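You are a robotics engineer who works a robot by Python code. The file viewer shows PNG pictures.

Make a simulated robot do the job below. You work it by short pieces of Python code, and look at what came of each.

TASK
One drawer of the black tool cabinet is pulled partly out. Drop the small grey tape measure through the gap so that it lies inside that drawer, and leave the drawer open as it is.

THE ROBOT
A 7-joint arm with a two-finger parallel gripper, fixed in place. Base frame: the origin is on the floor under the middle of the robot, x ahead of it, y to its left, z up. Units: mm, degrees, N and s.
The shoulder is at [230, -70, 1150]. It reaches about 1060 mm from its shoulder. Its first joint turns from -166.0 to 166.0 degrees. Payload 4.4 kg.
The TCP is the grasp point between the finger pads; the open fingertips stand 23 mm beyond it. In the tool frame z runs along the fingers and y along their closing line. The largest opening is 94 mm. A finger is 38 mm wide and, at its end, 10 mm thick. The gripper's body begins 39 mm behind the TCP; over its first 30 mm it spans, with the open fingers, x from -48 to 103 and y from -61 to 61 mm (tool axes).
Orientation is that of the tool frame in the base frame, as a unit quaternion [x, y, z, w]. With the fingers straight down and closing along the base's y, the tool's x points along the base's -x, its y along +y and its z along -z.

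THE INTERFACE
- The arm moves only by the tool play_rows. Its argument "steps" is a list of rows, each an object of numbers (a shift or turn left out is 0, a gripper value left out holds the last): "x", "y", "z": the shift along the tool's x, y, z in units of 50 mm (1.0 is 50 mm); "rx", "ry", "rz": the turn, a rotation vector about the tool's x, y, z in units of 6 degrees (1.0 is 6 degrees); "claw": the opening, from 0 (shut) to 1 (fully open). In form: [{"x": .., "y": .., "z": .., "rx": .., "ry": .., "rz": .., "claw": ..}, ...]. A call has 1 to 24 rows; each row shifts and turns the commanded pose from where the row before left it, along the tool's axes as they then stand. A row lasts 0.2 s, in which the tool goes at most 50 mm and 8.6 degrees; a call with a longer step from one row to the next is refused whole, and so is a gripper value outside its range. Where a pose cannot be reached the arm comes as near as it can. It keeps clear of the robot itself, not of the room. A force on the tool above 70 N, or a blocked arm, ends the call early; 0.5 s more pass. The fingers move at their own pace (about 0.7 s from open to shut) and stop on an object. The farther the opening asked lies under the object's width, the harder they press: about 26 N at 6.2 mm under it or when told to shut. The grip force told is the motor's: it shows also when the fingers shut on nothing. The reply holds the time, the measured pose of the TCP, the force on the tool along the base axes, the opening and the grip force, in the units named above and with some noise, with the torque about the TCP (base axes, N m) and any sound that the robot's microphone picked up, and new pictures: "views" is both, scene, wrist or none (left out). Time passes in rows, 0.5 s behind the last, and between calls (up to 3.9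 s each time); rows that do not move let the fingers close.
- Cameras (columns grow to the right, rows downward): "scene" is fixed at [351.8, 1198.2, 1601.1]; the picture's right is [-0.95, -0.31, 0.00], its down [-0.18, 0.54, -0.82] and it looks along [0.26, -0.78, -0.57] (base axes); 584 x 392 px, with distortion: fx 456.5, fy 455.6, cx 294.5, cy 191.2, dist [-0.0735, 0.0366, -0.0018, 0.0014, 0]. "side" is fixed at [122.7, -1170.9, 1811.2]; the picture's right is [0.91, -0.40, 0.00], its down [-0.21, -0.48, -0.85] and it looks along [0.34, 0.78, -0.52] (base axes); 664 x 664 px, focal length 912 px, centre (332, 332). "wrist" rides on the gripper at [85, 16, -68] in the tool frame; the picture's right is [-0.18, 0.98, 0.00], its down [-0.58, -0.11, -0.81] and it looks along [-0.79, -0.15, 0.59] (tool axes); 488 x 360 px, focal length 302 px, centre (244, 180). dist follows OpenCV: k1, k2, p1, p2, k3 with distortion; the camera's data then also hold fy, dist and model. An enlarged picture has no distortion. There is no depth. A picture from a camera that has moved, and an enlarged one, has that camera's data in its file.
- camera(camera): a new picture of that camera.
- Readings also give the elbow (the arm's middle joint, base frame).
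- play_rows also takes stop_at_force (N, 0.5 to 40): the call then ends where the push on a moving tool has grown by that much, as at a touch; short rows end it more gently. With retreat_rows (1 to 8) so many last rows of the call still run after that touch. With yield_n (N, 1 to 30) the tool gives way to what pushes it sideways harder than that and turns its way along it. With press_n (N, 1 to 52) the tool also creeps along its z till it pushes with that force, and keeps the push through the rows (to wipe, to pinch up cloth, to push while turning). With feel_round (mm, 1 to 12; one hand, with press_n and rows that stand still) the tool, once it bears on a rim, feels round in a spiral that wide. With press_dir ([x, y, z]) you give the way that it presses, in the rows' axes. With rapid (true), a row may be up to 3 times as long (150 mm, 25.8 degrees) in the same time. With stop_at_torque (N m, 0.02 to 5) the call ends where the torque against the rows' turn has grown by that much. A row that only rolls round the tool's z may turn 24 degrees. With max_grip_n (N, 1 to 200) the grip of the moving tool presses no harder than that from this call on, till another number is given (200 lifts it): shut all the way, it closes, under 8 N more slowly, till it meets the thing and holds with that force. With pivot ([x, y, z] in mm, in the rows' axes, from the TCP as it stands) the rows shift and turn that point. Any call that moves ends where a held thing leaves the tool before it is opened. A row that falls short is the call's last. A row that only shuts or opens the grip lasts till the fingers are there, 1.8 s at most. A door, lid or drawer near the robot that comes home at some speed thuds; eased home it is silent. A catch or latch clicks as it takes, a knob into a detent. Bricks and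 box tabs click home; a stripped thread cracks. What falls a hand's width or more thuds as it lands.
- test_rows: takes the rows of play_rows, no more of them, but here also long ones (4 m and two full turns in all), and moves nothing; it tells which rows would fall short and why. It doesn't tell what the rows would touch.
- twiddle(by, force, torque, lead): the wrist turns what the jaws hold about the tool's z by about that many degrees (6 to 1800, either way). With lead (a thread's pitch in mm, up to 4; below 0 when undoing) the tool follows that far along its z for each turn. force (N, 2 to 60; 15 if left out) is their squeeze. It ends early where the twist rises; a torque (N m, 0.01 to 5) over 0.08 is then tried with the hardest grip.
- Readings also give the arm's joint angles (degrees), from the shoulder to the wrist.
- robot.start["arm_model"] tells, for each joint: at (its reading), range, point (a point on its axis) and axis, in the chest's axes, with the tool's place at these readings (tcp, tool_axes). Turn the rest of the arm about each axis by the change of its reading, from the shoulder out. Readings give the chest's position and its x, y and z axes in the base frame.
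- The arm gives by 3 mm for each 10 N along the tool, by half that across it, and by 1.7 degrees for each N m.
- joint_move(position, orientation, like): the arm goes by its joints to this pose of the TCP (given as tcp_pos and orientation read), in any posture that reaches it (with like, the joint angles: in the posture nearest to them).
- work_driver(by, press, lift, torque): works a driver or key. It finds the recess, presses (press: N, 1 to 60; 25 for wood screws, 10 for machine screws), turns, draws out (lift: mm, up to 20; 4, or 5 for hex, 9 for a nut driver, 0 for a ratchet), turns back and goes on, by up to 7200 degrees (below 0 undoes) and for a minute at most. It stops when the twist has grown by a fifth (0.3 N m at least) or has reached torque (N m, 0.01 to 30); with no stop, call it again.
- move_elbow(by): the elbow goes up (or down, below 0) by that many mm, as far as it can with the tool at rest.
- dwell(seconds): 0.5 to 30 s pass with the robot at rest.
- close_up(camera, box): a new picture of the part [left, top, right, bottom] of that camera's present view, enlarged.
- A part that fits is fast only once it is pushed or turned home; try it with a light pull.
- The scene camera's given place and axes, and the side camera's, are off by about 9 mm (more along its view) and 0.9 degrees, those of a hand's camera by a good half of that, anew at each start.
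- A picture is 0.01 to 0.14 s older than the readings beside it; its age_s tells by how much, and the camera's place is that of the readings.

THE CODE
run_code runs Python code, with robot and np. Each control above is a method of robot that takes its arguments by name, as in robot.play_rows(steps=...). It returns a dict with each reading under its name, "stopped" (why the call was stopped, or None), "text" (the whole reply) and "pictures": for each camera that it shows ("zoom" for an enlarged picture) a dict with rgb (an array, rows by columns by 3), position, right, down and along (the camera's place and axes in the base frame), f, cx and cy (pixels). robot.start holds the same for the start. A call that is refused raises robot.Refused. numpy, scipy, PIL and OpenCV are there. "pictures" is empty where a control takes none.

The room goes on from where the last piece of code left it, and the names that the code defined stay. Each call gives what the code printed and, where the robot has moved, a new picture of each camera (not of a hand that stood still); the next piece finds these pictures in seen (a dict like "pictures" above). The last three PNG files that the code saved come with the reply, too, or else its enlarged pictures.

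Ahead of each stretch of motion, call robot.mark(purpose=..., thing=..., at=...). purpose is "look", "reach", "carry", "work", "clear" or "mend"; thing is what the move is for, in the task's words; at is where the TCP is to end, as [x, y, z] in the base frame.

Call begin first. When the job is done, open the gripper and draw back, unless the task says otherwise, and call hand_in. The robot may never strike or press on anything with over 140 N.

Request:
begin()

```text
The code runs in /workdir/runs/start0.
t: 0.0
tcp_pos: [481.5, 268.6, 1164.7]
orientation: [0.0, 1.0, 0.001, 0.0]
ft_force: [-0.7, 0.6, 0.2]
moment: [-0.02, 0.01, 0.0]
width: 93.8
finger_force: 0.1
joint angles: [-52.9, 7.3, 0.5, 128.2, -0.1, 44.6, 53.5]
elbow: [290.2, 10.5, 1607.8]
chest position: [231.5, 1.0, 1149.0]
chest axes: [[1.0, 0.0004, -0.001], [-0.0004, 1.0, -0.0002], [0.001, 0.0002, 1.0]]
at 0 s; pictures: scene, wrist, side
```

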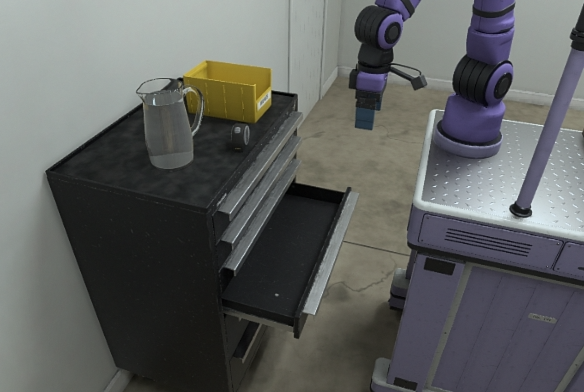

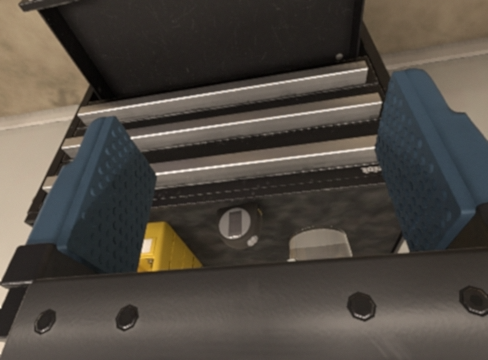

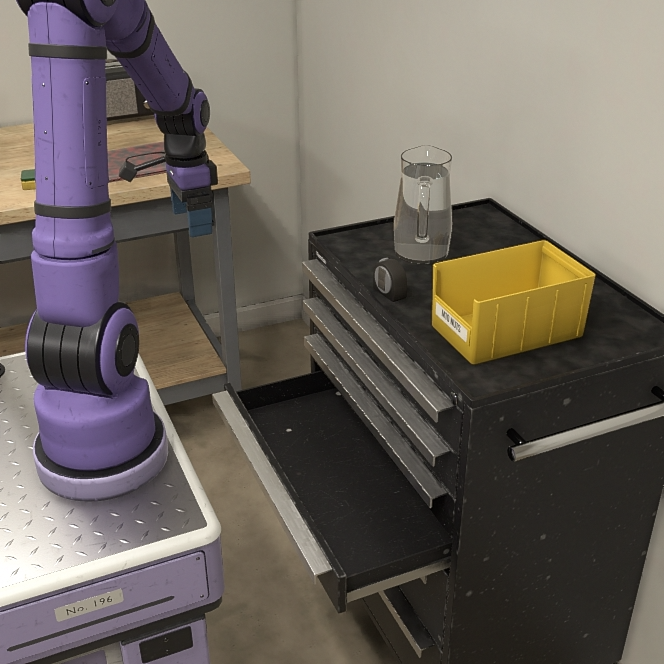

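```python
from PIL import Image
print(robot.start.keys())
print(robot.start['arm_model'])
for k,v in robot.start['pictures'].items():
    print(k,{a:b for a,b in v.items() if a!='rgb'})
a=robot.close_up(camera='scene',box=[205,105,275,165])
b=robot.close_up(camera='side',box=[350,240,430,320])
c=robot.close_up(camera='wrist',box=[195,185,285,265])
Z={}
for n,r in zip(['scene','side','wrist'],[a,b,c]):
    p=r['pictures']['zoom'];Z[n]=p
    print({a:b for a,b in p.items() if a!='rgb'},p['rgb'].shape)
    Image.fromarray(p['rgb']).save(f'z_{n}.png')
```

```text
dict_keys(['stopped', 'text', 't', 'tcp_pos', 'orientation', 'ft_force', 'moment', 'width', 'finger_force', 'joint angles', 'elbow', 'chest position', 'chest axes', 'pictures', 'arm_model'])
{'at': [-52.94, 7.25, 0.51, 128.16, -0.1, 44.58, 53.49], 'range': [[-164.0, 164.0], [-84.0, 118.0], [-147.0, 147.0], [2.0, 147.0], [-164.0, 164.0], [-115.0, 115.0], [-172.0, 172.0]], 'point': [[-1.0, -70.2, -159.5], [-1.2, -70.2, 0.5], [9.3, -56.1, 139.3], [58.6, 10.0, 458.0], [131.7, 108.7, 393.2], [249.3, 267.5, 193.0], [249.3, 267.5, 123.0]], 'axis': [[0.001, 0.0002, -1.0], [-0.798, 0.6026, -0.0007], [0.0751, 0.1006, 0.9921], [-0.8033, 0.5955, 0.0004], [0.4181, 0.5645, -0.7117], [-0.8041, 0.5946, -0.0008], [0.0012, 0.0003, -1.0]], 'slides': [False, False, False, False, False, False, False], 'tcp': [249.5, 267.5, 16.0], 'tool_axes': [[-1.0, -0.0004, -0.0012], [-0.0004, 1.0, 0.0003], [0.0012, 0.0003, -1.0]]}
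scene {'position': array([ 351.8, 1198.2, 1601.1]), 'right': array([-0.9492, -0.3147,  0.    ]), 'down': array([-0.1801,  0.5432, -0.82  ]), 'along': array([ 0.2581, -0.7784, -0.5723]), 'f': 456.5, 'cx': 294.5, 'cy': 191.2, 'fy': 455.6, 'dist': array([-0.0735,  0.0366, -0.0018,  0.0014,  0.    ]), 'model': 'radial', 'age_s': 0.059}
wrist {'position': array([ 395.9,  282. , 1232.4]), 'right': array([ 1.828e-01,  9.832e-01, -7.000e-04]), 'down': array([ 0.5821, -0.1075,  0.806 ]), 'along': array([ 0.7923, -0.1478, -0.5919]), 'f': 302.0, 'cx': 244.0, 'cy': 180.0, 'age_s': 0.03}
side {'position': array([  122.7, -1170.9,  1811.2]), 'right': array([ 0.9146, -0.4043,  0.    ]), 'down': array([-0.211 , -0.4772, -0.8531]), 'along': array([ 0.3449,  0.7802, -0.5218]), 'f': 912.2, 'cx': 332.0, 'cy': 332.0, 'age_s': 0.108}
{'position': array([ 351.8, 1198.2, 1601.1]), 'right': array([-0.9492, -0.3147,  0.    ]), 'down': array([-0.1801,  0.5432, -0.82  ]), 'along': array([ 0.2581, -0.7784, -0.5723]), 'f': 2955.5, 'cx': 646.6, 'cy': 561.4, 'age_s': 0.059} (391, 584, 3)
{'position': array([  122.7, -1170.9,  1811.2]), 'right': array([ 0.9146, -0.4043,  0.    ]), 'down': array([-0.211 , -0.4772, -0.8531]), 'along': array([ 0.3449,  0.7802, -0.5218]), 'f': 7570.9, 'cx': -149.4, 'cy': 763.6, 'age_s': 0.108} (664, 664, 3)
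{'position': array([ 395.9,  282. , 1232.4]), 'right': array([ 1.828e-01,  9.832e-01, -7.000e-04]), 'down': array([ 0.5821, -0.1075,  0.806 ]), 'along': array([ 0.7923, -0.1478, -0.5919]), 'f': 1358.9, 'cx': 262.0, 'cy': -22.5, 'age_s': 0.03} (360, 488, 3)
at 0 s; pictures: z_scene.png, z_side.png, z_wrist.png
```

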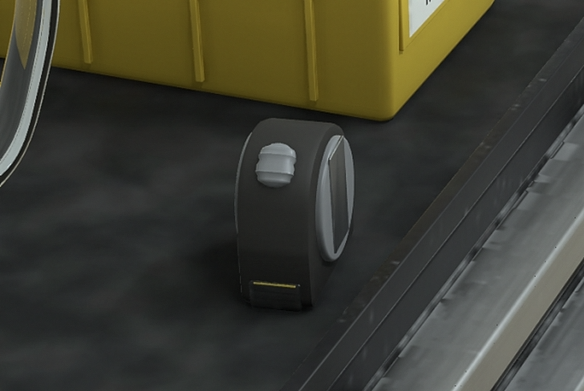

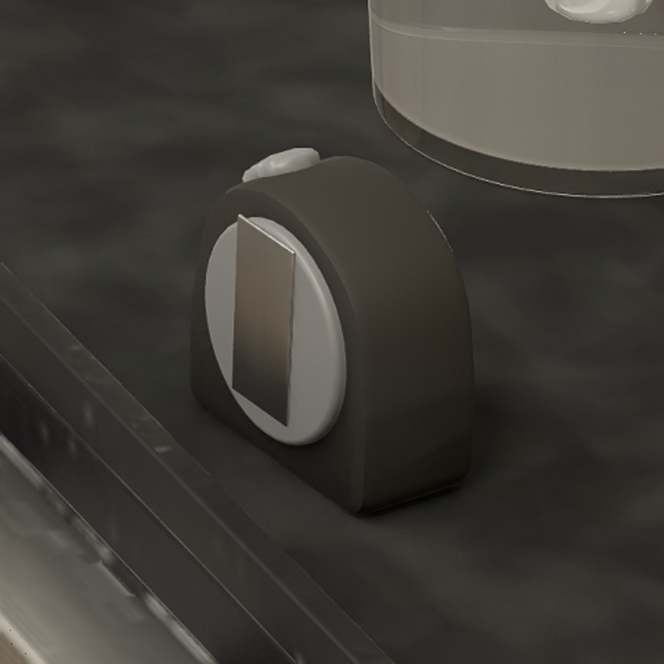

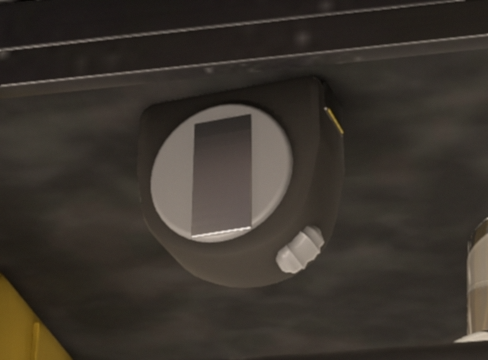

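```python
import cv2
def ray(p,uv):
    u,v=uv
    if 'dist' in p and p.get('dist') is not None:
        K=np.array([[p['f'],0,p['cx']],[0,p.get('fy',p['f']),p['cy']],[0,0,1]])
        x,y=cv2.undistortPoints(np.array([[[u,v]]],float),K,np.array(p['dist']))[0,0]
    else:
        x=(u-p['cx'])/p['f'];y=(v-p['cy'])/p['f']
    d=x*np.array(p['right'])+y*np.array(p['down'])+np.array(p['along'])
    return np.array(p['position'],float),d/np.linalg.norm(d)
def tri(obs):
    A=np.zeros((3,3));b=np.zeros(3);R=[]
    for p,uv in obs:
        o,d=ray(p,uv);M=np.eye(3)-np.outer(d,d);A+=M;b+=M@o;R.append((o,M))
    X=np.linalg.solve(A,b)
    return X.round(1),[round(float(np.linalg.norm(M@(X-o))),1) for o,M in R]
def onz(p,uv,z):
    o,d=ray(p,uv);return (o+d*(z-o[2])/d[2]).round(1)
def proj(p,X):
    d=np.array(X,float)-p['position'];x=d@p['right']/(d@p['along']);y=d@p['down']/(d@p['along'])
    if p.get('dist') is not None:
        k1,k2,p1,p2,k3=p['dist'];r2=x*x+y*y;s=1+k1*r2+k2*r2*r2
        x,y=x*s+2*p1*x*y+p2*(r2+2*x*x),y*s+p1*(r2+2*y*y)+2*p2*x*y
    return np.array([p['cx']+p['f']*x,p['cy']+p.get('fy',p['f'])*y])
print('clip top +y',tri([(Z['side'],(239,214)),(Z['wrist'],(251,229)),(Z['scene'],(330,159))]))
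print('clip top -y',tri([(Z['side'],(295,252)),(Z['wrist'],(192,237)),(Z['scene'],(343,137))]))
print('clip bot +y',tri([(Z['side'],(232,388)),(Z['wrist'],(251,114)),(Z['scene'],(334,252))]))
print('clip bot -y',tri([(Z['side'],(287,426)),(Z['wrist'],(195,124)),(Z['scene'],(348,228))]))
print('base +y',tri([(Z['side'],(193,402)),(Z['wrist'],(320,75)),(Z['scene'],(311,308))]))
print('base -y',tri([(Z['side'],(358,515)),(Z['wrist'],(143,106))]))
S=robot.start['pictures']
for n,cam,box in [('d1','scene',[200,160,380,350]),('d2','side',[200,350,480,630]),('t2','side',[290,130,620,460])]:
    p=robot.close_up(camera=cam,box=box)['pictures']['zoom'];Z[n]=p
    Image.fromarray(p['rgb']).save(f'z_{n}.png')
```

```text
clip top +y (array([ 822.8,  193.6, 1026.1]), [4.7, 6.3, 8.8])
clip top -y (array([ 826.2,  172. , 1025.7]), [4.4, 6.1, 8.5])
clip bot +y (array([822.7, 193.6, 981.1]), [4.6, 7.0, 9.8])
clip bot -y (array([825.9, 171.8, 981.2]), [4.4, 6.9, 9.5])
base +y (array([824.3, 218. , 965.9]), [5.4, 7.9, 10.4])
base -y (array([834.3, 153.3, 960.6]), [0.1, 0.1])
at 0 s; pictures: z_d1.png, z_d2.png, z_t2.png
```

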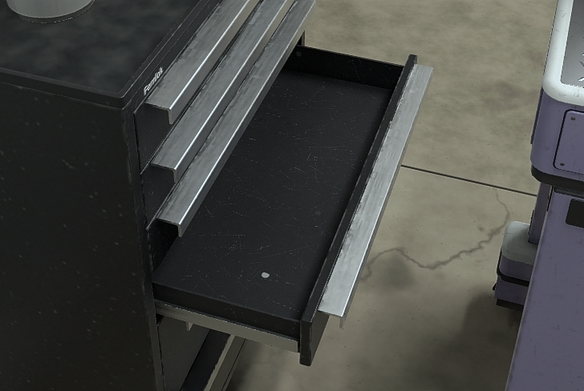

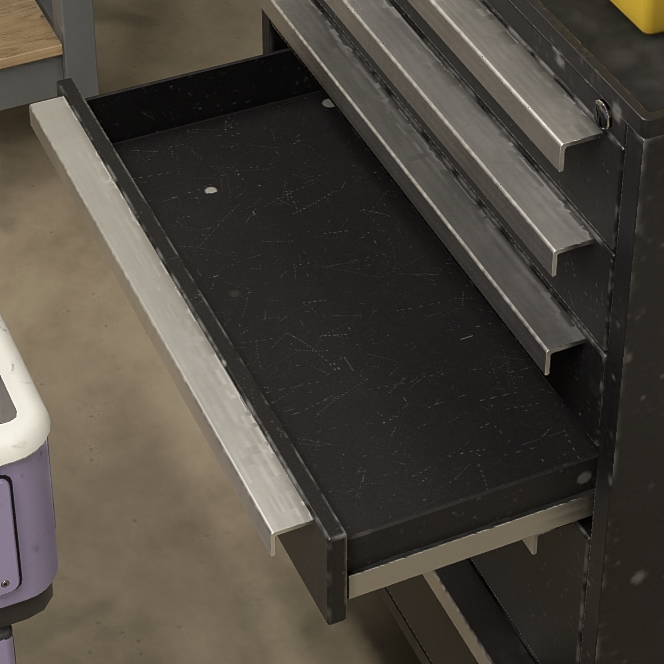

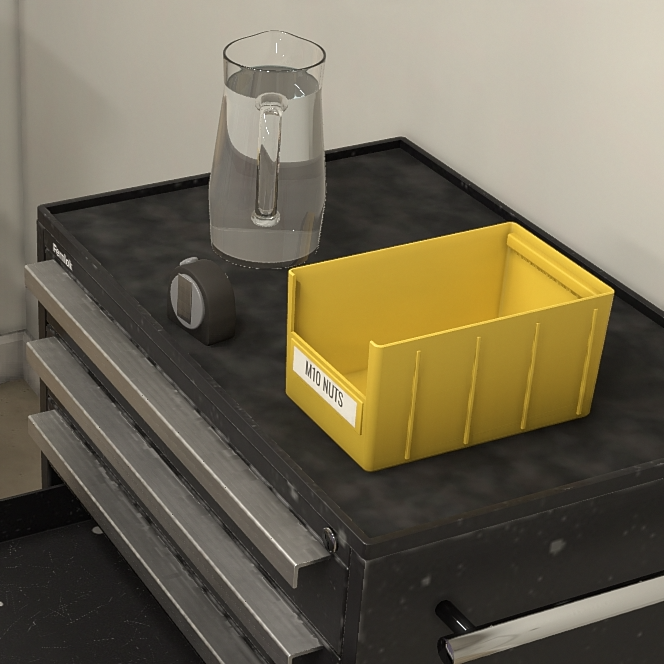

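```python
def cu(n,cam,box,scale=1):
    p=robot.close_up(camera=cam,box=box)['pictures']['zoom'];Z[n]=p
    im=Image.fromarray(p['rgb'])
    if scale!=1: im=im.resize((im.width*scale,im.height*scale),Image.LANCZOS)
    im.save(f'z_{n}.png')
cu('g1','scene',[335,85,405,135])
cu('g2','side',[150,170,230,250])
Image.fromarray(S['wrist']['rgb']).resize((976,720),Image.LANCZOS).save('w.png')
```

```text
at 0 s; pictures: z_g1.png, z_g2.png, w.png
```

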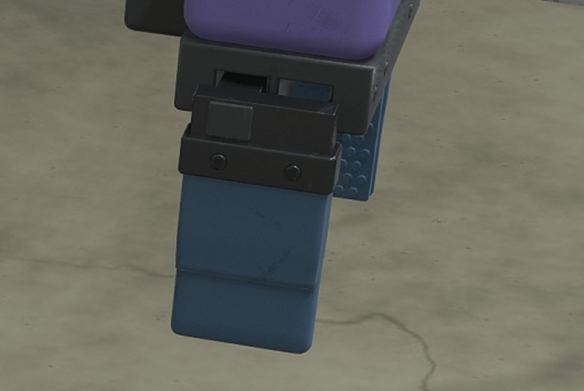

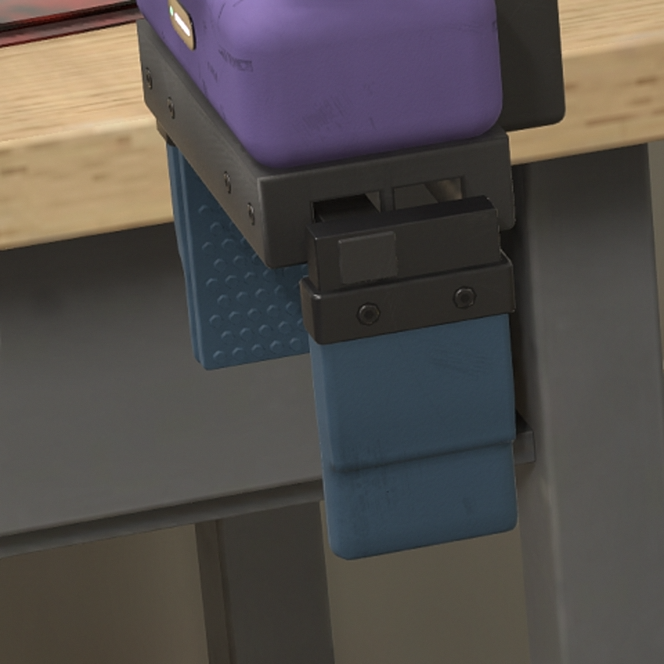

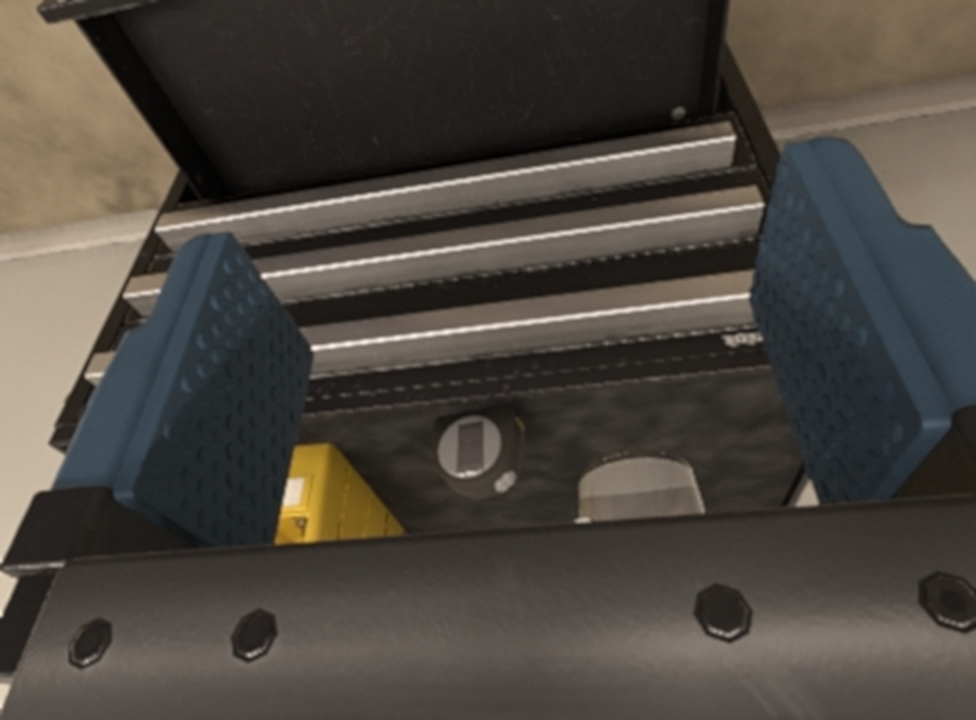

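```python
from scipy.optimize import least_squares
from scipy.spatial.transform import Rotation as Rot
W2=dict(S['wrist']);W2.update(f=604.,cx=488.,cy=360.);Z['w2']=W2
camof={'scene':0,'d1':0,'g1':0,'side':1,'d2':1,'t2':1,'g2':1,'wrist':2,'w2':2}
known=[('g1',(170,335),(500.5,325.6,1141.7)),('g1',(311,355),(462.5,325.6,1141.7)),('g1',(368,201),(462.5,221.6,1141.7)),
('g2',(338,562),(462.5,211.6,1141.7)),('g2',(518,531),(500.5,211.6,1141.7)),('g2',(205,370),(462.5,315.6,1141.7)),
('w2',(231,233),(462.5,221.6,1141.7)),('w2',(314,349),(500.5,221.6,1141.7)),('w2',(785,143),(462.5,315.6,1141.7)),('w2',(750,293),(500.5,315.6,1141.7))]
for n,uv,X in known: print(n,uv,proj(Z[n],X).round())
pts={'clipT+':[('side',(239,214)),('wrist',(251,229)),('scene',(330,159))],
'clipT-':[('side',(295,252)),('wrist',(192,237)),('scene',(343,137))],
'clipB+':[('side',(232,388)),('wrist',(251,114)),('scene',(334,252))],
'clipB-':[('side',(287,426)),('wrist',(195,124)),('scene',(348,228))],
'h3-':[('w2',(156,231)),('d2',(549,351))],
'h3+':[('w2',(735,138)),('t2',(28,416)),('d1',(181,224))],
'h2-':[('w2',(125,296)),('d2',(556,251))],
'h2+':[('w2',(765,205)),('t2',(27,344)),('d1',(175,169))],
'h1-':[('w2',(87,376)),('d2',(563,144))],
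'h1+':[('t2',(25,266)),('d1',(169,109))],
'h4-':[('d2',(274,533)),('d1',(433,67))],
'h4+':[('d2',(30,105)),('d1',(343,317))],
'spot':[('d2',(210,190)),('d1',(265,274))],
'spot2':[('d2',(329,103)),('w2',(679,113))]}
def corr(p,c):
    q=dict(p);R=Rot.from_rotvec(np.radians(c[3:]))
    q['position']=p['position']+c[:3]
    for k in ['right','down','along']: q[k]=R.apply(np.array(p[k]))
    return q
def err(p,uv,X):
    o,d=ray(p,uv);v=np.array(X)-o;return v-d*(v@d)
names=list(pts)
def res(x):
    C=x[:18].reshape(3,6);P=x[18:].reshape(-1,3);r=[]
    for i,s in enumerate([1,1,.55]): r+=list(C[i,:3]/(7*s))+list(C[i,3:]/(.6*s))
    for n,uv,X in known: r+=list(err(corr(Z[n],C[camof[n]]),uv,X)/1.5)
    for k,X in zip(names,P):
        for n,uv in pts[k]: r+=list(err(corr(Z[n],C[camof[n]]),uv,X)/1.0)
    D=dict(zip(names,P))
    for h in ['h1','h2','h3','h4']: r.append((D[h+'+'][2]-D[h+'-'][2])/1.)
    for s in '+-': r+=list((D['h1'+s]-D['h3'+s])[:2]/1.)
    return np.array(r)
x0=np.r_[np.zeros(18),np.concatenate([tri([(Z[n],uv) for n,uv in pts[k]])[0] for k in names])]
sol=least_squares(res,x0);C=sol.x[:18].reshape(3,6);print(C.round(2),sol.cost)
for k,X in zip(names,sol.x[18:].reshape(-1,3)): print(k,X.round(1),tri([(corr(Z[n],C[camof[n]]),uv) for n,uv in pts[k]])[1])
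cu('t1','scene',[120,50,310,180],2);camof['t1']=0
```

```text
g1 (170, 335) [186. 380.]
g1 (311, 355) [322. 401.]
g1 (368, 201) [384. 244.]
g2 (338, 562) [295. 559.]
g2 (518, 531) [474. 527.]
g2 (205, 370) [160. 367.]
w2 (231, 233) [241. 214.]
w2 (314, 349) [321. 336.]
w2 (785, 143) [757. 134.]
w2 (750, 293) [728. 287.]
[[ 0.56  2.88 -6.73  0.17  0.72 -0.08]
 [-2.19 -0.98 -1.92  0.13 -0.02  0.27]
 [ 2.81 -1.51 -6.74  0.09 -0.15 -0.06]] 10.292114359057807
clipT+ [ 814.7  199.2 1021.6] [0.2, 0.2, 0.4]
clipT- [ 818.2  177.9 1021.1] [0.4, 0.2, 0.6]
clipB+ [814.7 199.2 976.9] [0.4, 0.3, 0.5]
clipB- [817.8 177.7 976.9] [0.1, 0.2, 0.1]
h3- [ 758.3 -140.1  742.3] [0.4, 0.4]
h3+ [755.9 441.5 742.2] [0.6, 0.2, 0.7]
h2- [ 758.2 -139.8  834.6] [0.1, 0.1]
h2+ [756.4 442.  834.6] [0.9, 0.9, 0.7]
h1- [ 758.  -139.7  928.1] [0.1, 0.1]
h1+ [756.3 442.  928.2] [0.5, 0.5]
h4- [ 539.6 -139.7  647.1] [0.1, 0.1]
h4+ [536.8 441.5 647.3] [0.5, 0.5]
spot [677.7 344.8 574. ] [0.9, 0.9]
spot2 [834.9 427.9 574.1] [0.6, 0.6]
at 0 s; pictures: z_t1.png
```

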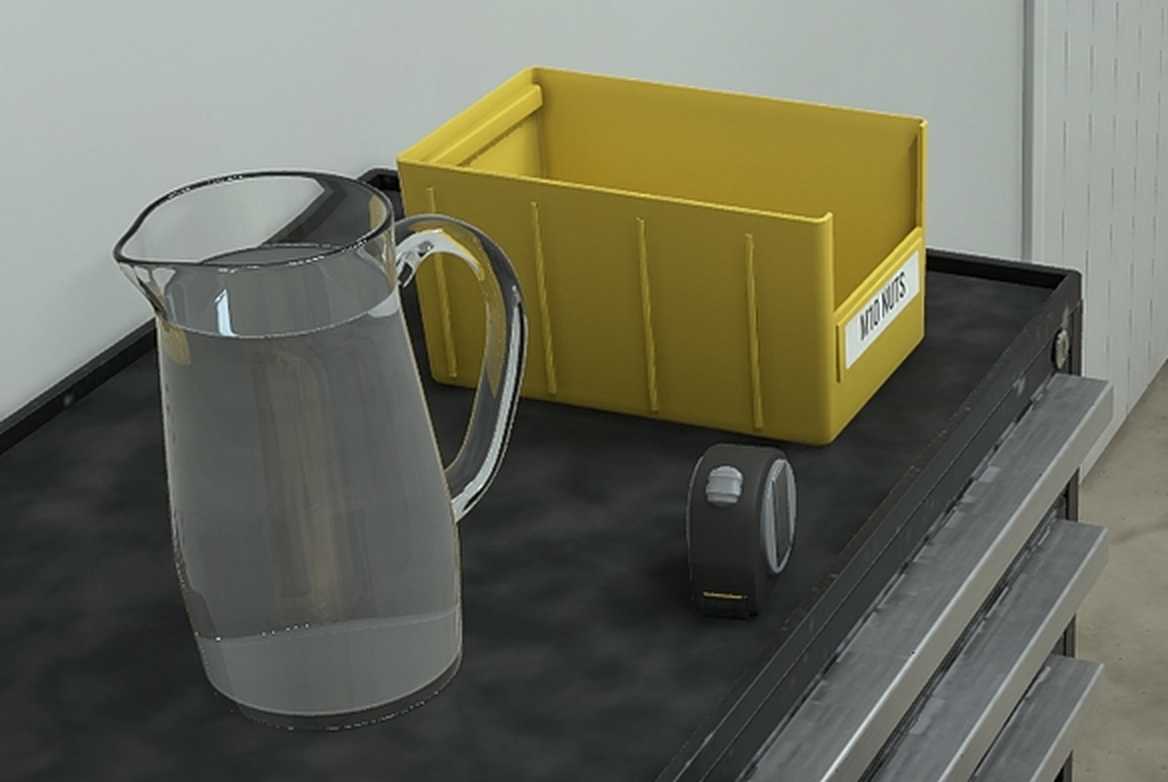

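```python
K={n:corr(Z[n],C[camof[n]]) for n in camof}
def T(**kw): return tri([(K[n],(np.array(uv)/2 if n=='t1' else uv)) for n,uv in kw.items()])
print('bin top front +y',T(t1=(826,218),t2=(290,269)))
print('bin top front -y',T(t1=(926,119),t2=(376,345)))
print('bin top back +y',T(t1=(398,159),t2=(511,222)))
print('bin bottom front +y',T(t1=(830,445),t2=(287,393)))
print('jug rim centre',T(t1=(262,218),t2=(274,53)))
print('jug handle outer',T(t1=(524,310),t2=(270,135)))
print('jug handle top',T(t1=(440,218),t2=(272,100)))
print('jug handle bottom',T(t1=(455,505),t2=(266,217)))
print('base +y',T(side=(193,402),wrist=(320,75),scene=(311,308)))
print('base -y',T(side=(358,515),wrist=(143,106)))
for z in (958,961):
  print(z,onz(K['side'],(358,517),z),onz(K['side'],(470,485),z),onz(K['scene'],(311,310),z),onz(K['scene'],(241,303),z))
print('button',T(side=(283,160),wrist=(301,251),scene=(276,162)))
print('drawer front top -y',T(d2=(338,535),d1=(413,56)),'+y',T(d2=(64,81),d1=(306,320)))
print('side wall top +y front', T(d2=(88,99),d1=(300,321)),'-y',T(d2=(348,535),d1=(403,66)))
```

```text
bin top front +y (array([ 847.2,   52.7, 1087.1]), [1.0, 1.0])
bin top front -y (array([ 847.9,  -89.3, 1086.3]), [0.3, 0.3])
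bin top back +y (array([1078.1,   56.1, 1087. ]), [0.1, 0.1])
bin bottom front +y (array([851.1,  50.3, 963.2]), [0.8, 0.8])
jug rim centre (array([ 975. ,  323.1, 1172. ]), [0.3, 0.3])
jug handle outer (array([ 918.5,  238.5, 1116.8]), [13.0, 13.0])
jug handle top (array([ 936.1,  255.6, 1152.9]), [1.3, 1.3])
jug handle bottom (array([ 941.7,  266.8, 1023.4]), [3.2, 3.2])
base +y (array([816.4, 223.3, 961.9]), [0.9, 0.9, 0.9])
base -y (array([825. , 155.6, 963. ]), [0.5, 0.5])
958 [829.4 163.3 958. ] [859.8 166.4 958. ] [819.1 217.1 958. ] [849.4 221.6 958. ]
961 [826.9 158.6 961. ] [857.1 161.6 961. ] [816.9 221.8 961. ] [847.  226.2 961. ]
button (array([ 832.5,  213.7, 1024. ]), [1.1, 0.9, 0.3])
drawer front top -y (array([ 580.6, -160.5,  647.6]), [0.3, 0.3]) +y (array([578.2, 463.4, 649.8]), [0.7, 0.7])
side wall top +y front (array([593.3, 451.4, 630.7]), [2.9, 2.9]) -y (array([ 594.4, -148.3,  630.3]), [0.0, 0.0])
at 0 s; pictures: none, as the robot has not moved
```

```python
K['S0']=corr(S['scene'],C[0]);K['S1']=corr(S['side'],C[1])
print('hand cam',T(S0=(419,81),S1=(128,172)))
R0=Rot.from_quat([0,1,0,0])
def ori(yaw,tilt): return Rot.from_euler('z',yaw,degrees=True)*Rot.from_euler('y',-tilt,degrees=True)*R0
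def rows_from(p,R,poses):
    rows=[]
    for q in poses:
        d=R.inv().apply(np.array(q[0])-p)/50;w=np.degrees((R.inv()*q[1]).as_rotvec())/6
        r=dict(zip(['x','y','z','rx','ry','rz'],map(float,np.r_[d,w])))
        if len(q)>2 and q[2] is not None: r['claw']=q[2]
        rows.append(r);p=np.array(q[0],float);R=q[1]
    return rows
def bez(P,t):
    P=[np.array(a,float) for a in P]
    while len(P)>1: P=[a*(1-t)+b*t for a,b in zip(P,P[1:])]
    return P[0]
def sl(Ra,Rb,t): return Ra*Rot.from_rotvec((Ra.inv()*Rb).as_rotvec()*t)
ease=lambda t:(1-np.cos(np.pi*np.clip(t,0,1)))/2
def show(r): print({k:r[k] for k in r if k not in('pictures','text','chest position','chest axes')})
def mx(rows): return max(np.linalg.norm([r['x'],r['y'],r['z']])*50 for r in rows),max(np.linalg.norm([r['rx'],r['ry'],r['rz']])*6 for r in rows)
p0=np.array(robot.start['tcp_pos']);Rs=Rot.from_quat(robot.start['orientation'])
Rg=ori(8,45);G=np.array([836,191.5,1000.]);zg=Rg.apply([0,0,1])
PG=G-85*zg
N=13
poses=[(bez([p0,p0+[110,-55,0],PG-70*zg,PG],ease(i/N)),sl(Rs,Rg,ease(i/N)),1.0) for i in range(1,N+1)]
rows1=rows_from(p0,Rs,poses);print(mx(rows1))
print(robot.test_rows(steps=rows1)['text'])
allp=poses+[(G,Rg),(G+[-15,0,60],Rg),((700,180,1050),ori(4,25)),((670,170,950),ori(0,5)),((672,170,625),ori(0,0))]
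print(robot.test_rows(steps=rows_from(p0,Rs,allp)))
cu('hand','side',[100,70,240,250])
```

```text
hand cam (array([ 384.3,  281.6, 1247.1]), [0.6, 0.6])
(np.float64(43.48830738759731), np.float64(5.503878554130912))
every row is in reach
{'stopped': None, 'text': 'every row is in reach', 'every row is in reach': '', 'pictures': {}}
at 0 s; pictures: scene, wrist, side, z_hand.png
```

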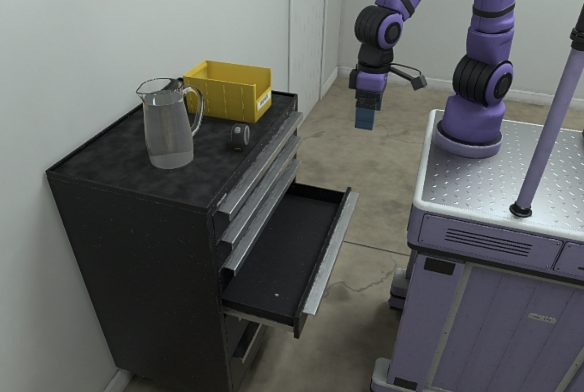

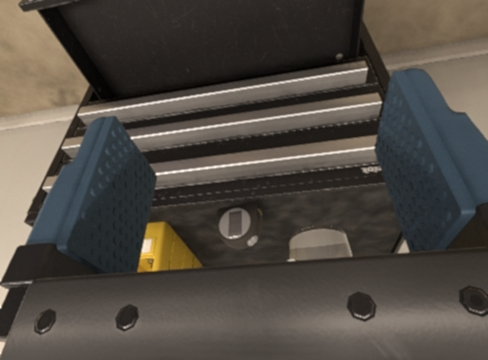

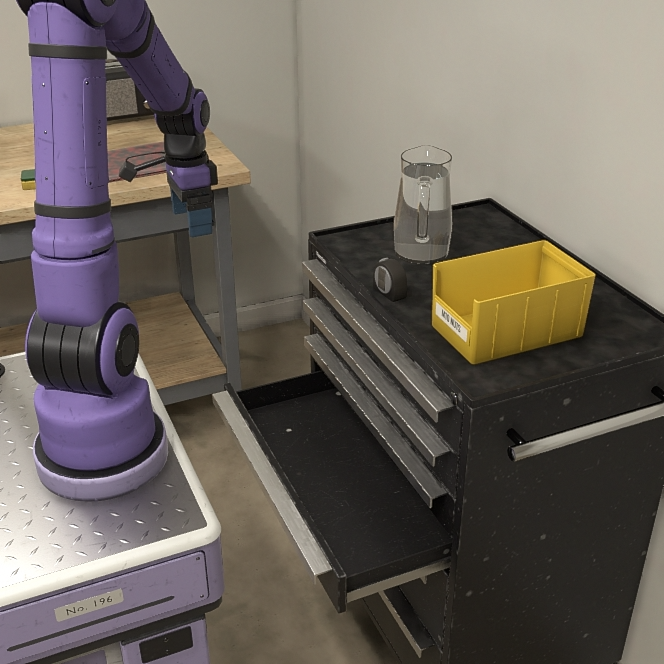

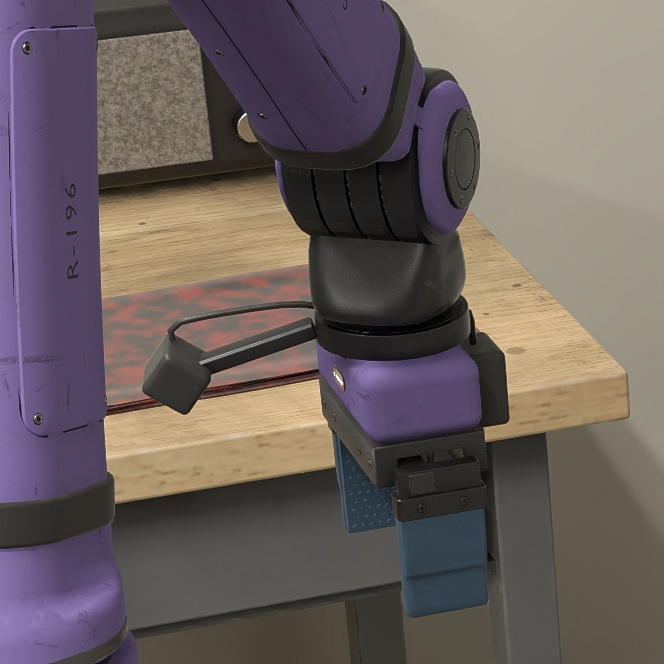

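```python
robot.mark(purpose='reach',thing='small grey tape measure',at=G.tolist())
r=robot.play_rows(steps=rows1,views='wrist');show(r)
print(PG,Rg.as_quat())
Image.fromarray(r['pictures']['wrist']['rgb']).resize((976,720),Image.LANCZOS).save('w.png')
```

```text
{'stopped': None, 't': 3.7, 'tcp_pos': [776.8, 181.7, 1059.5], 'orientation': [-0.066, 0.922, 0.025, 0.381], 'ft_force': [-0.3, 0.0, -0.5], 'moment': [-0.04, -0.01, -0.01], 'width': 93.8, 'finger_force': 0.1, 'joint angles': [-70.1, 40.4, -51.3, 124.9, -31.7, -18.0, 64.1], 'elbow': [371.4, 224.9, 1488.5], "joints allow a turn about the tool's z of": [290.0, -310.0]}
[ 776.48085234  183.13512931 1060.1040764 ] [-0.06444658  0.92162901  0.02669465  0.38175123]
at 4 s; pictures: scene, wrist, side, w.png
```

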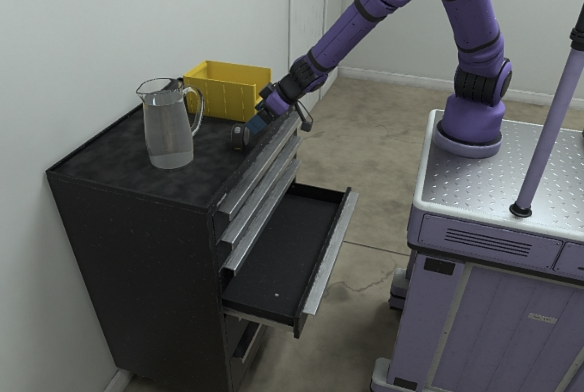

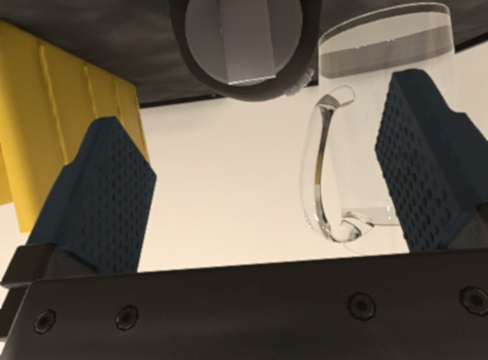

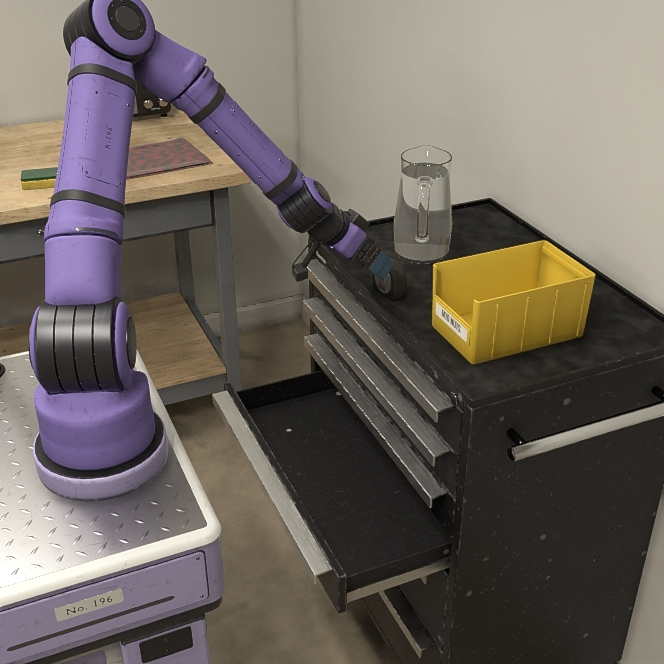

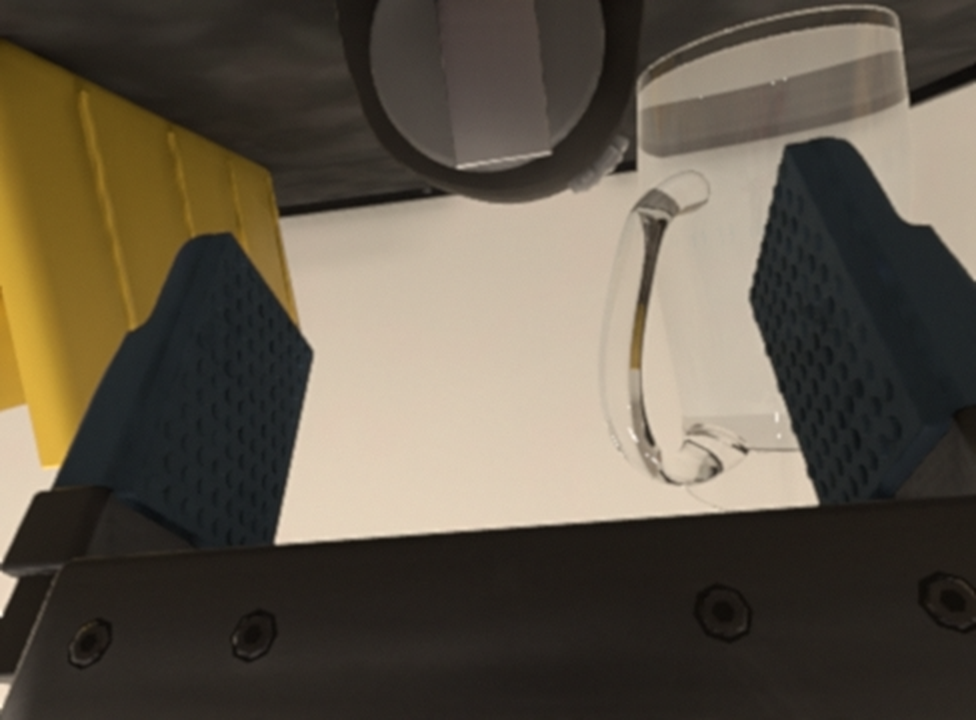

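```python
def wcorr(p,R):
    D=R*Rs.inv()
    return corr(p,np.r_[D.apply(C[2,:3]),D.apply(C[2,3:])])
Rn=Rot.from_quat(r['orientation']);w=wcorr(r['pictures']['wrist'],Rn)
for X in [(814.7,199.2,1021.6),(818.2,177.9,1021.1),(832.5,213.7,1024),(816.4,223.3,997),(825,155.6,997)]: print(2*proj(w,X).round(1))
print(tri([(w,(551/2,153/2)),(K['side'],(239,214)),(K['scene'],(330,159))]))
print(tri([(w,(456/2,167/2)),(K['side'],(295,252)),(K['scene'],(343,137))]))
cu('a','scene',[215,85,325,165],2);cu('b','side',[290,200,420,330])
for n,i in (('a',0),('b',1)):
    im=Z[n]['rgb'].copy();k=corr(Z[n],C[i])
    for x in(-19,19):
        for y in(-57,-47,47,57):
            u=proj(k,np.array(r['tcp_pos'])+Rn.apply([x,y,23]));cv2.circle(im,tuple(int(round(a)) for a in u),2,(255,0,0),-1)
    Image.fromarray(im).save(f'z_{n}.png')
```

```text
[552.  152.4]
[459.4 165. ]
[601.2 168.4]
[645.6  26.8]
[354.4  78.8]
(array([ 814.7,  199.1, 1021.6]), [0.2, 0.2, 0.3])
(array([ 818.1,  177.5, 1021.2]), [0.5, 0.5, 0.8])
at 4 s; pictures: z_a.png, z_b.png
```

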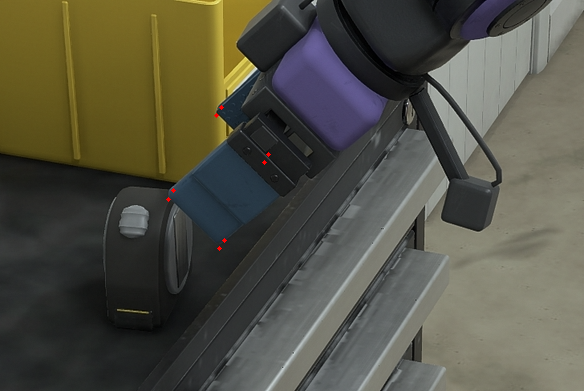

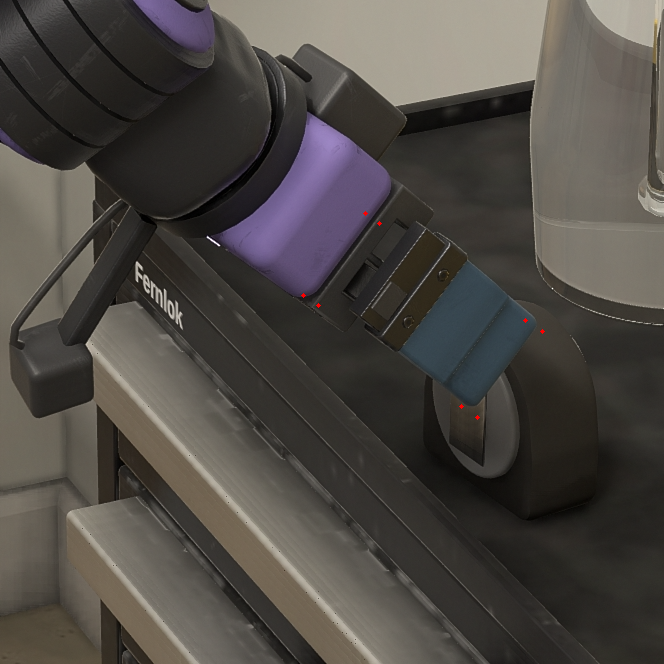

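```python
G=np.array([835.3,191.8,1000.5])
robot.mark(purpose='reach',thing='small grey tape measure',at=G.tolist())
N=6
poses=[(PG+(G-PG)*ease(i/N),Rg,1.0) for i in range(1,N+1)]+[(G,Rg,1.0),(G,Rg,0.0)]
rows2=rows_from(PG,Rg,poses);rows2[-1]={'claw':0.0}
r=robot.play_rows(steps=rows2,views='wrist');show(r)
cu('a','scene',[215,95,305,165]);cu('b','side',[320,220,420,320])
```

```text
{'stopped': None, 't': 6.5, 'tcp_pos': [833.7, 190.6, 1002.1], 'orientation': [-0.065, 0.921, 0.025, 0.382], 'ft_force': [0.2, 0.6, 0.7], 'mean force': [0.28, 0.22, 0.04], 'moment': [0.0, -0.02, 0.0], 'width': 71.5, 'finger_force': 26.3, 'joint angles': [-61.9, 49.4, -45.6, 116.4, -30.0, -20.5, 65.1], 'elbow': [432.9, 242.2, 1430.2], "joints allow a turn about the tool's z of": [290.0, -250.0]}
at 7 s; pictures: scene, wrist, side, z_a.png, z_b.png
```

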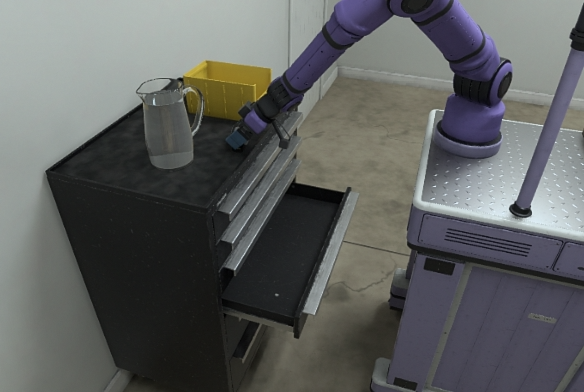

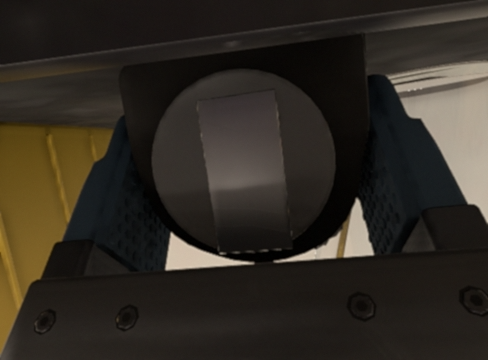

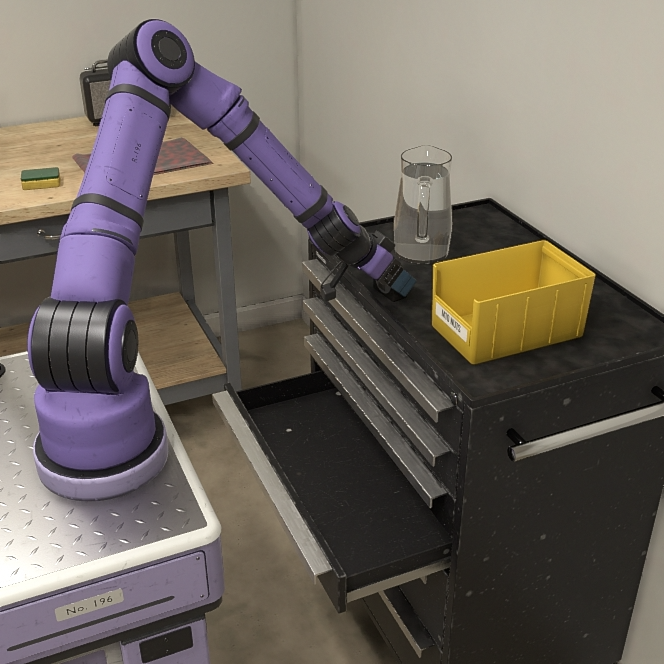

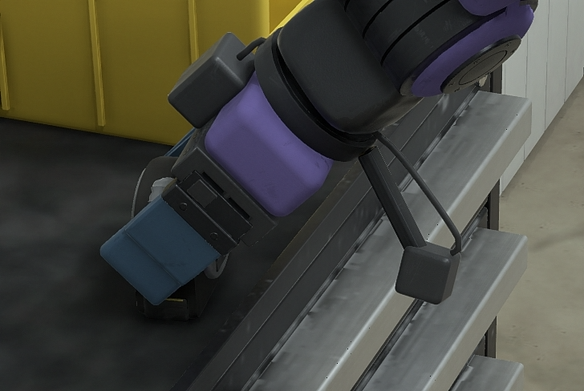

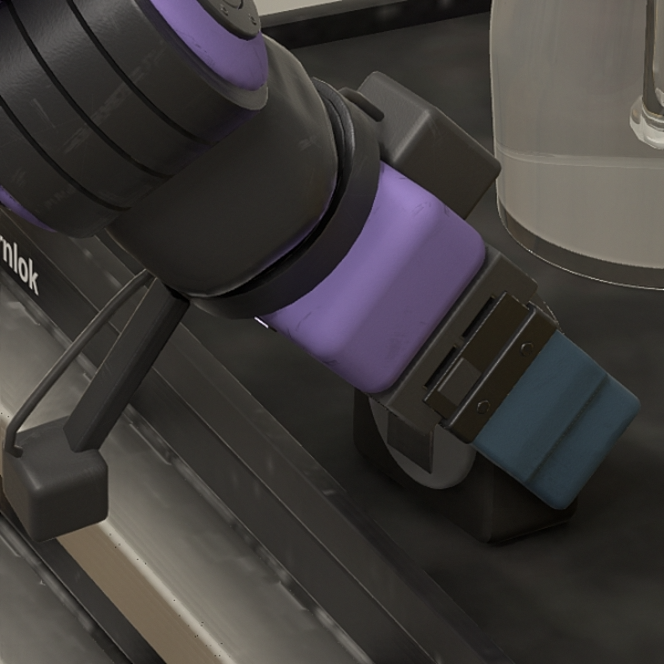

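```python
Rd=ori(0,0);A=np.array([672,180,690.])
ctrl=[G,G+[-12,-1,85],(700,184,1120),(635,180,1040),(672,180,860),A]
ts=np.linspace(0,1,400);cur=np.array([bez(ctrl,t) for t in ts]);s=np.r_[0,np.cumsum(np.linalg.norm(np.diff(cur,axis=0),axis=1))]
N=20
poses=[]
for i in range(1,N+1):
    u=ease(i/N);t=np.interp(u*s[-1],s,ts)
    poses.append((bez(ctrl,t),sl(Rg,Rd,ease((i/N-.15)/.6))))
rows3=rows_from(G,Rg,poses);print(s[-1],mx(rows3))
tape=[Rg.inv().apply(np.array(q)-G) for q in [(818,190,962),(855,194,962),(818,190,1034),(855,194,1034)]]
hand=[(-50,0,-39),(-50,0,-90),(-55,0,-177),(-55,0,-260),(80,13,-62),(115,13,-82),(19,57,23),(-19,57,23),(19,-57,23),(-19,-57,23)]
def clr(P):
    d=[]
    for x0,z0 in((756,929),(788,975)): d.append(np.hypot(max(x0-P[0],0),max(P[2]-z0,0)))
    return min(d)
for p,R in poses: print(p.round(),round(min(clr(p+R.apply(q)) for q in tape)),round(min(clr(p+R.apply(q)) for q in hand)))
print(robot.test_rows(steps=rows3+[{'z':1.5}])['text'])
```

```text
532.7798673787313 (np.float64(41.657106869567684), np.float64(5.9100278646326725))
[ 835.  192. 1004.] 0 0
[ 832.  192. 1013.] 0 8
[ 826.  191. 1028.] 14 23
[ 813.  190. 1045.] 31 40
[ 791.  189. 1061.] 46 56
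[ 760.  187. 1068.] 54 67
[ 726.  185. 1060.] 66 80
[ 699.  183. 1033.] 79 73
[682. 182. 997.] 75 69
[672. 181. 956.] 69 57
[668. 181. 915.] 53 57
[667. 180. 874.] 53 44
[667. 180. 835.] 52 41
[669. 180. 800.] 50 38
[670. 180. 768.] 48 35
[671. 180. 741.] 47 30
[672. 180. 719.] 47 29
[672. 180. 703.] 46 29
[672. 180. 693.] 46 29
[672. 180. 690.] 46 29
every row is in reach
at 7 s; pictures: scene, wrist, side
```

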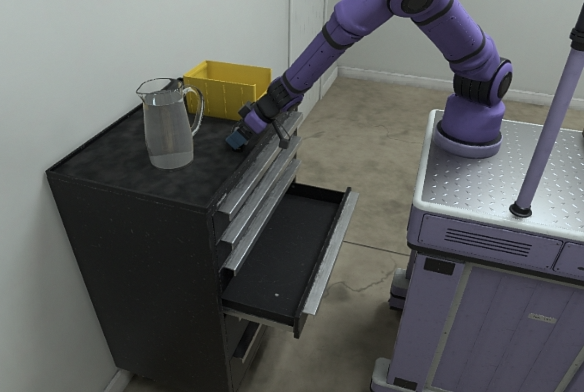

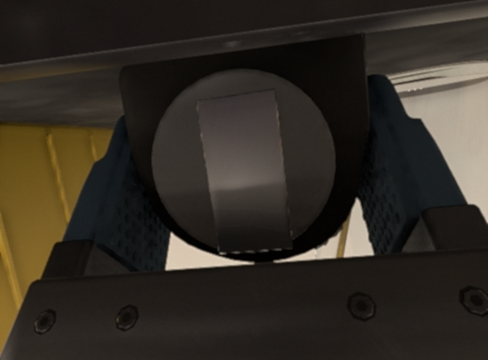

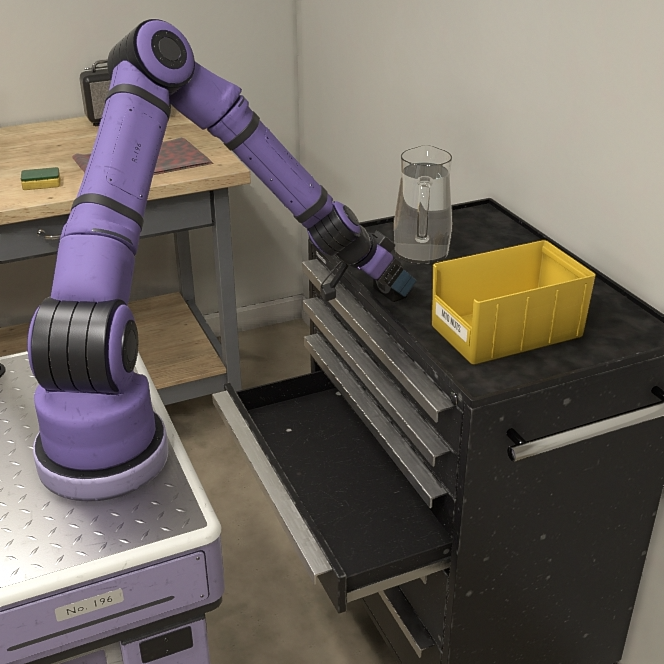

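```python
A=np.array([665,180,623.])
ctrl=[G,G+[-10,-1,90],(700,184,1130),(630,180,1050),(665,180,850),A]
cur=np.array([bez(ctrl,t) for t in ts]);s=np.r_[0,np.cumsum(np.linalg.norm(np.diff(cur,axis=0),axis=1))]
N=24
poses=[]
for i in range(1,N+1):
    u=ease(i/N);t=np.interp(u*s[-1],s,ts)
    poses.append((bez(ctrl,t),sl(Rg,Rd,ease((i/N-.13)/.55))))
rows3=rows_from(G,Rg,poses);print(mx(rows3))
print([ (round(min(clr(p+R.apply(q)) for q in tape)),round(min(clr(p+R.apply(q)) for q in hand))) for p,R in poses])
robot.mark(purpose='carry',thing='small grey tape measure into the open drawer',at=A.tolist())
r=robot.play_rows(steps=rows3,views='wrist');show(r)
cu('a','scene',[220,170,360,310]);cu('b','side',[240,360,420,540])
```

```text
(np.float64(39.904809873691), np.float64(5.4143728448732045))
[(0, 0), (0, 6), (9, 18), (25, 34), (41, 50), (54, 64), (61, 75), (72, 85), (85, 78), (80, 76), (78, 62), (58, 66), (58, 49), (58, 48), (58, 46), (57, 44), (56, 38), (55, 38), (54, 37), (54, 36), (53, 36), (53, 36), (53, 36), (53, 36)]
{'stopped': None, 't': 12.3, 'tcp_pos': [664.3, 179.2, 626.1], 'orientation': [-0.001, 1.0, 0.001, 0.0], 'ft_force': [0.8, -0.1, -2.5], 'moment': [0.0, -0.05, 0.0], 'width': 71.5, 'finger_force': 25.3, 'joint angles': [-30.2, 76.6, -0.5, 104.2, -31.2, -1.1, 61.2], 'elbow': [631.2, 162.2, 1217.7], "joints allow a turn about the tool's z of": [230.0, -310.0]}
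at 12 s; pictures: scene, wrist, side, z_a.png, z_b.png
```

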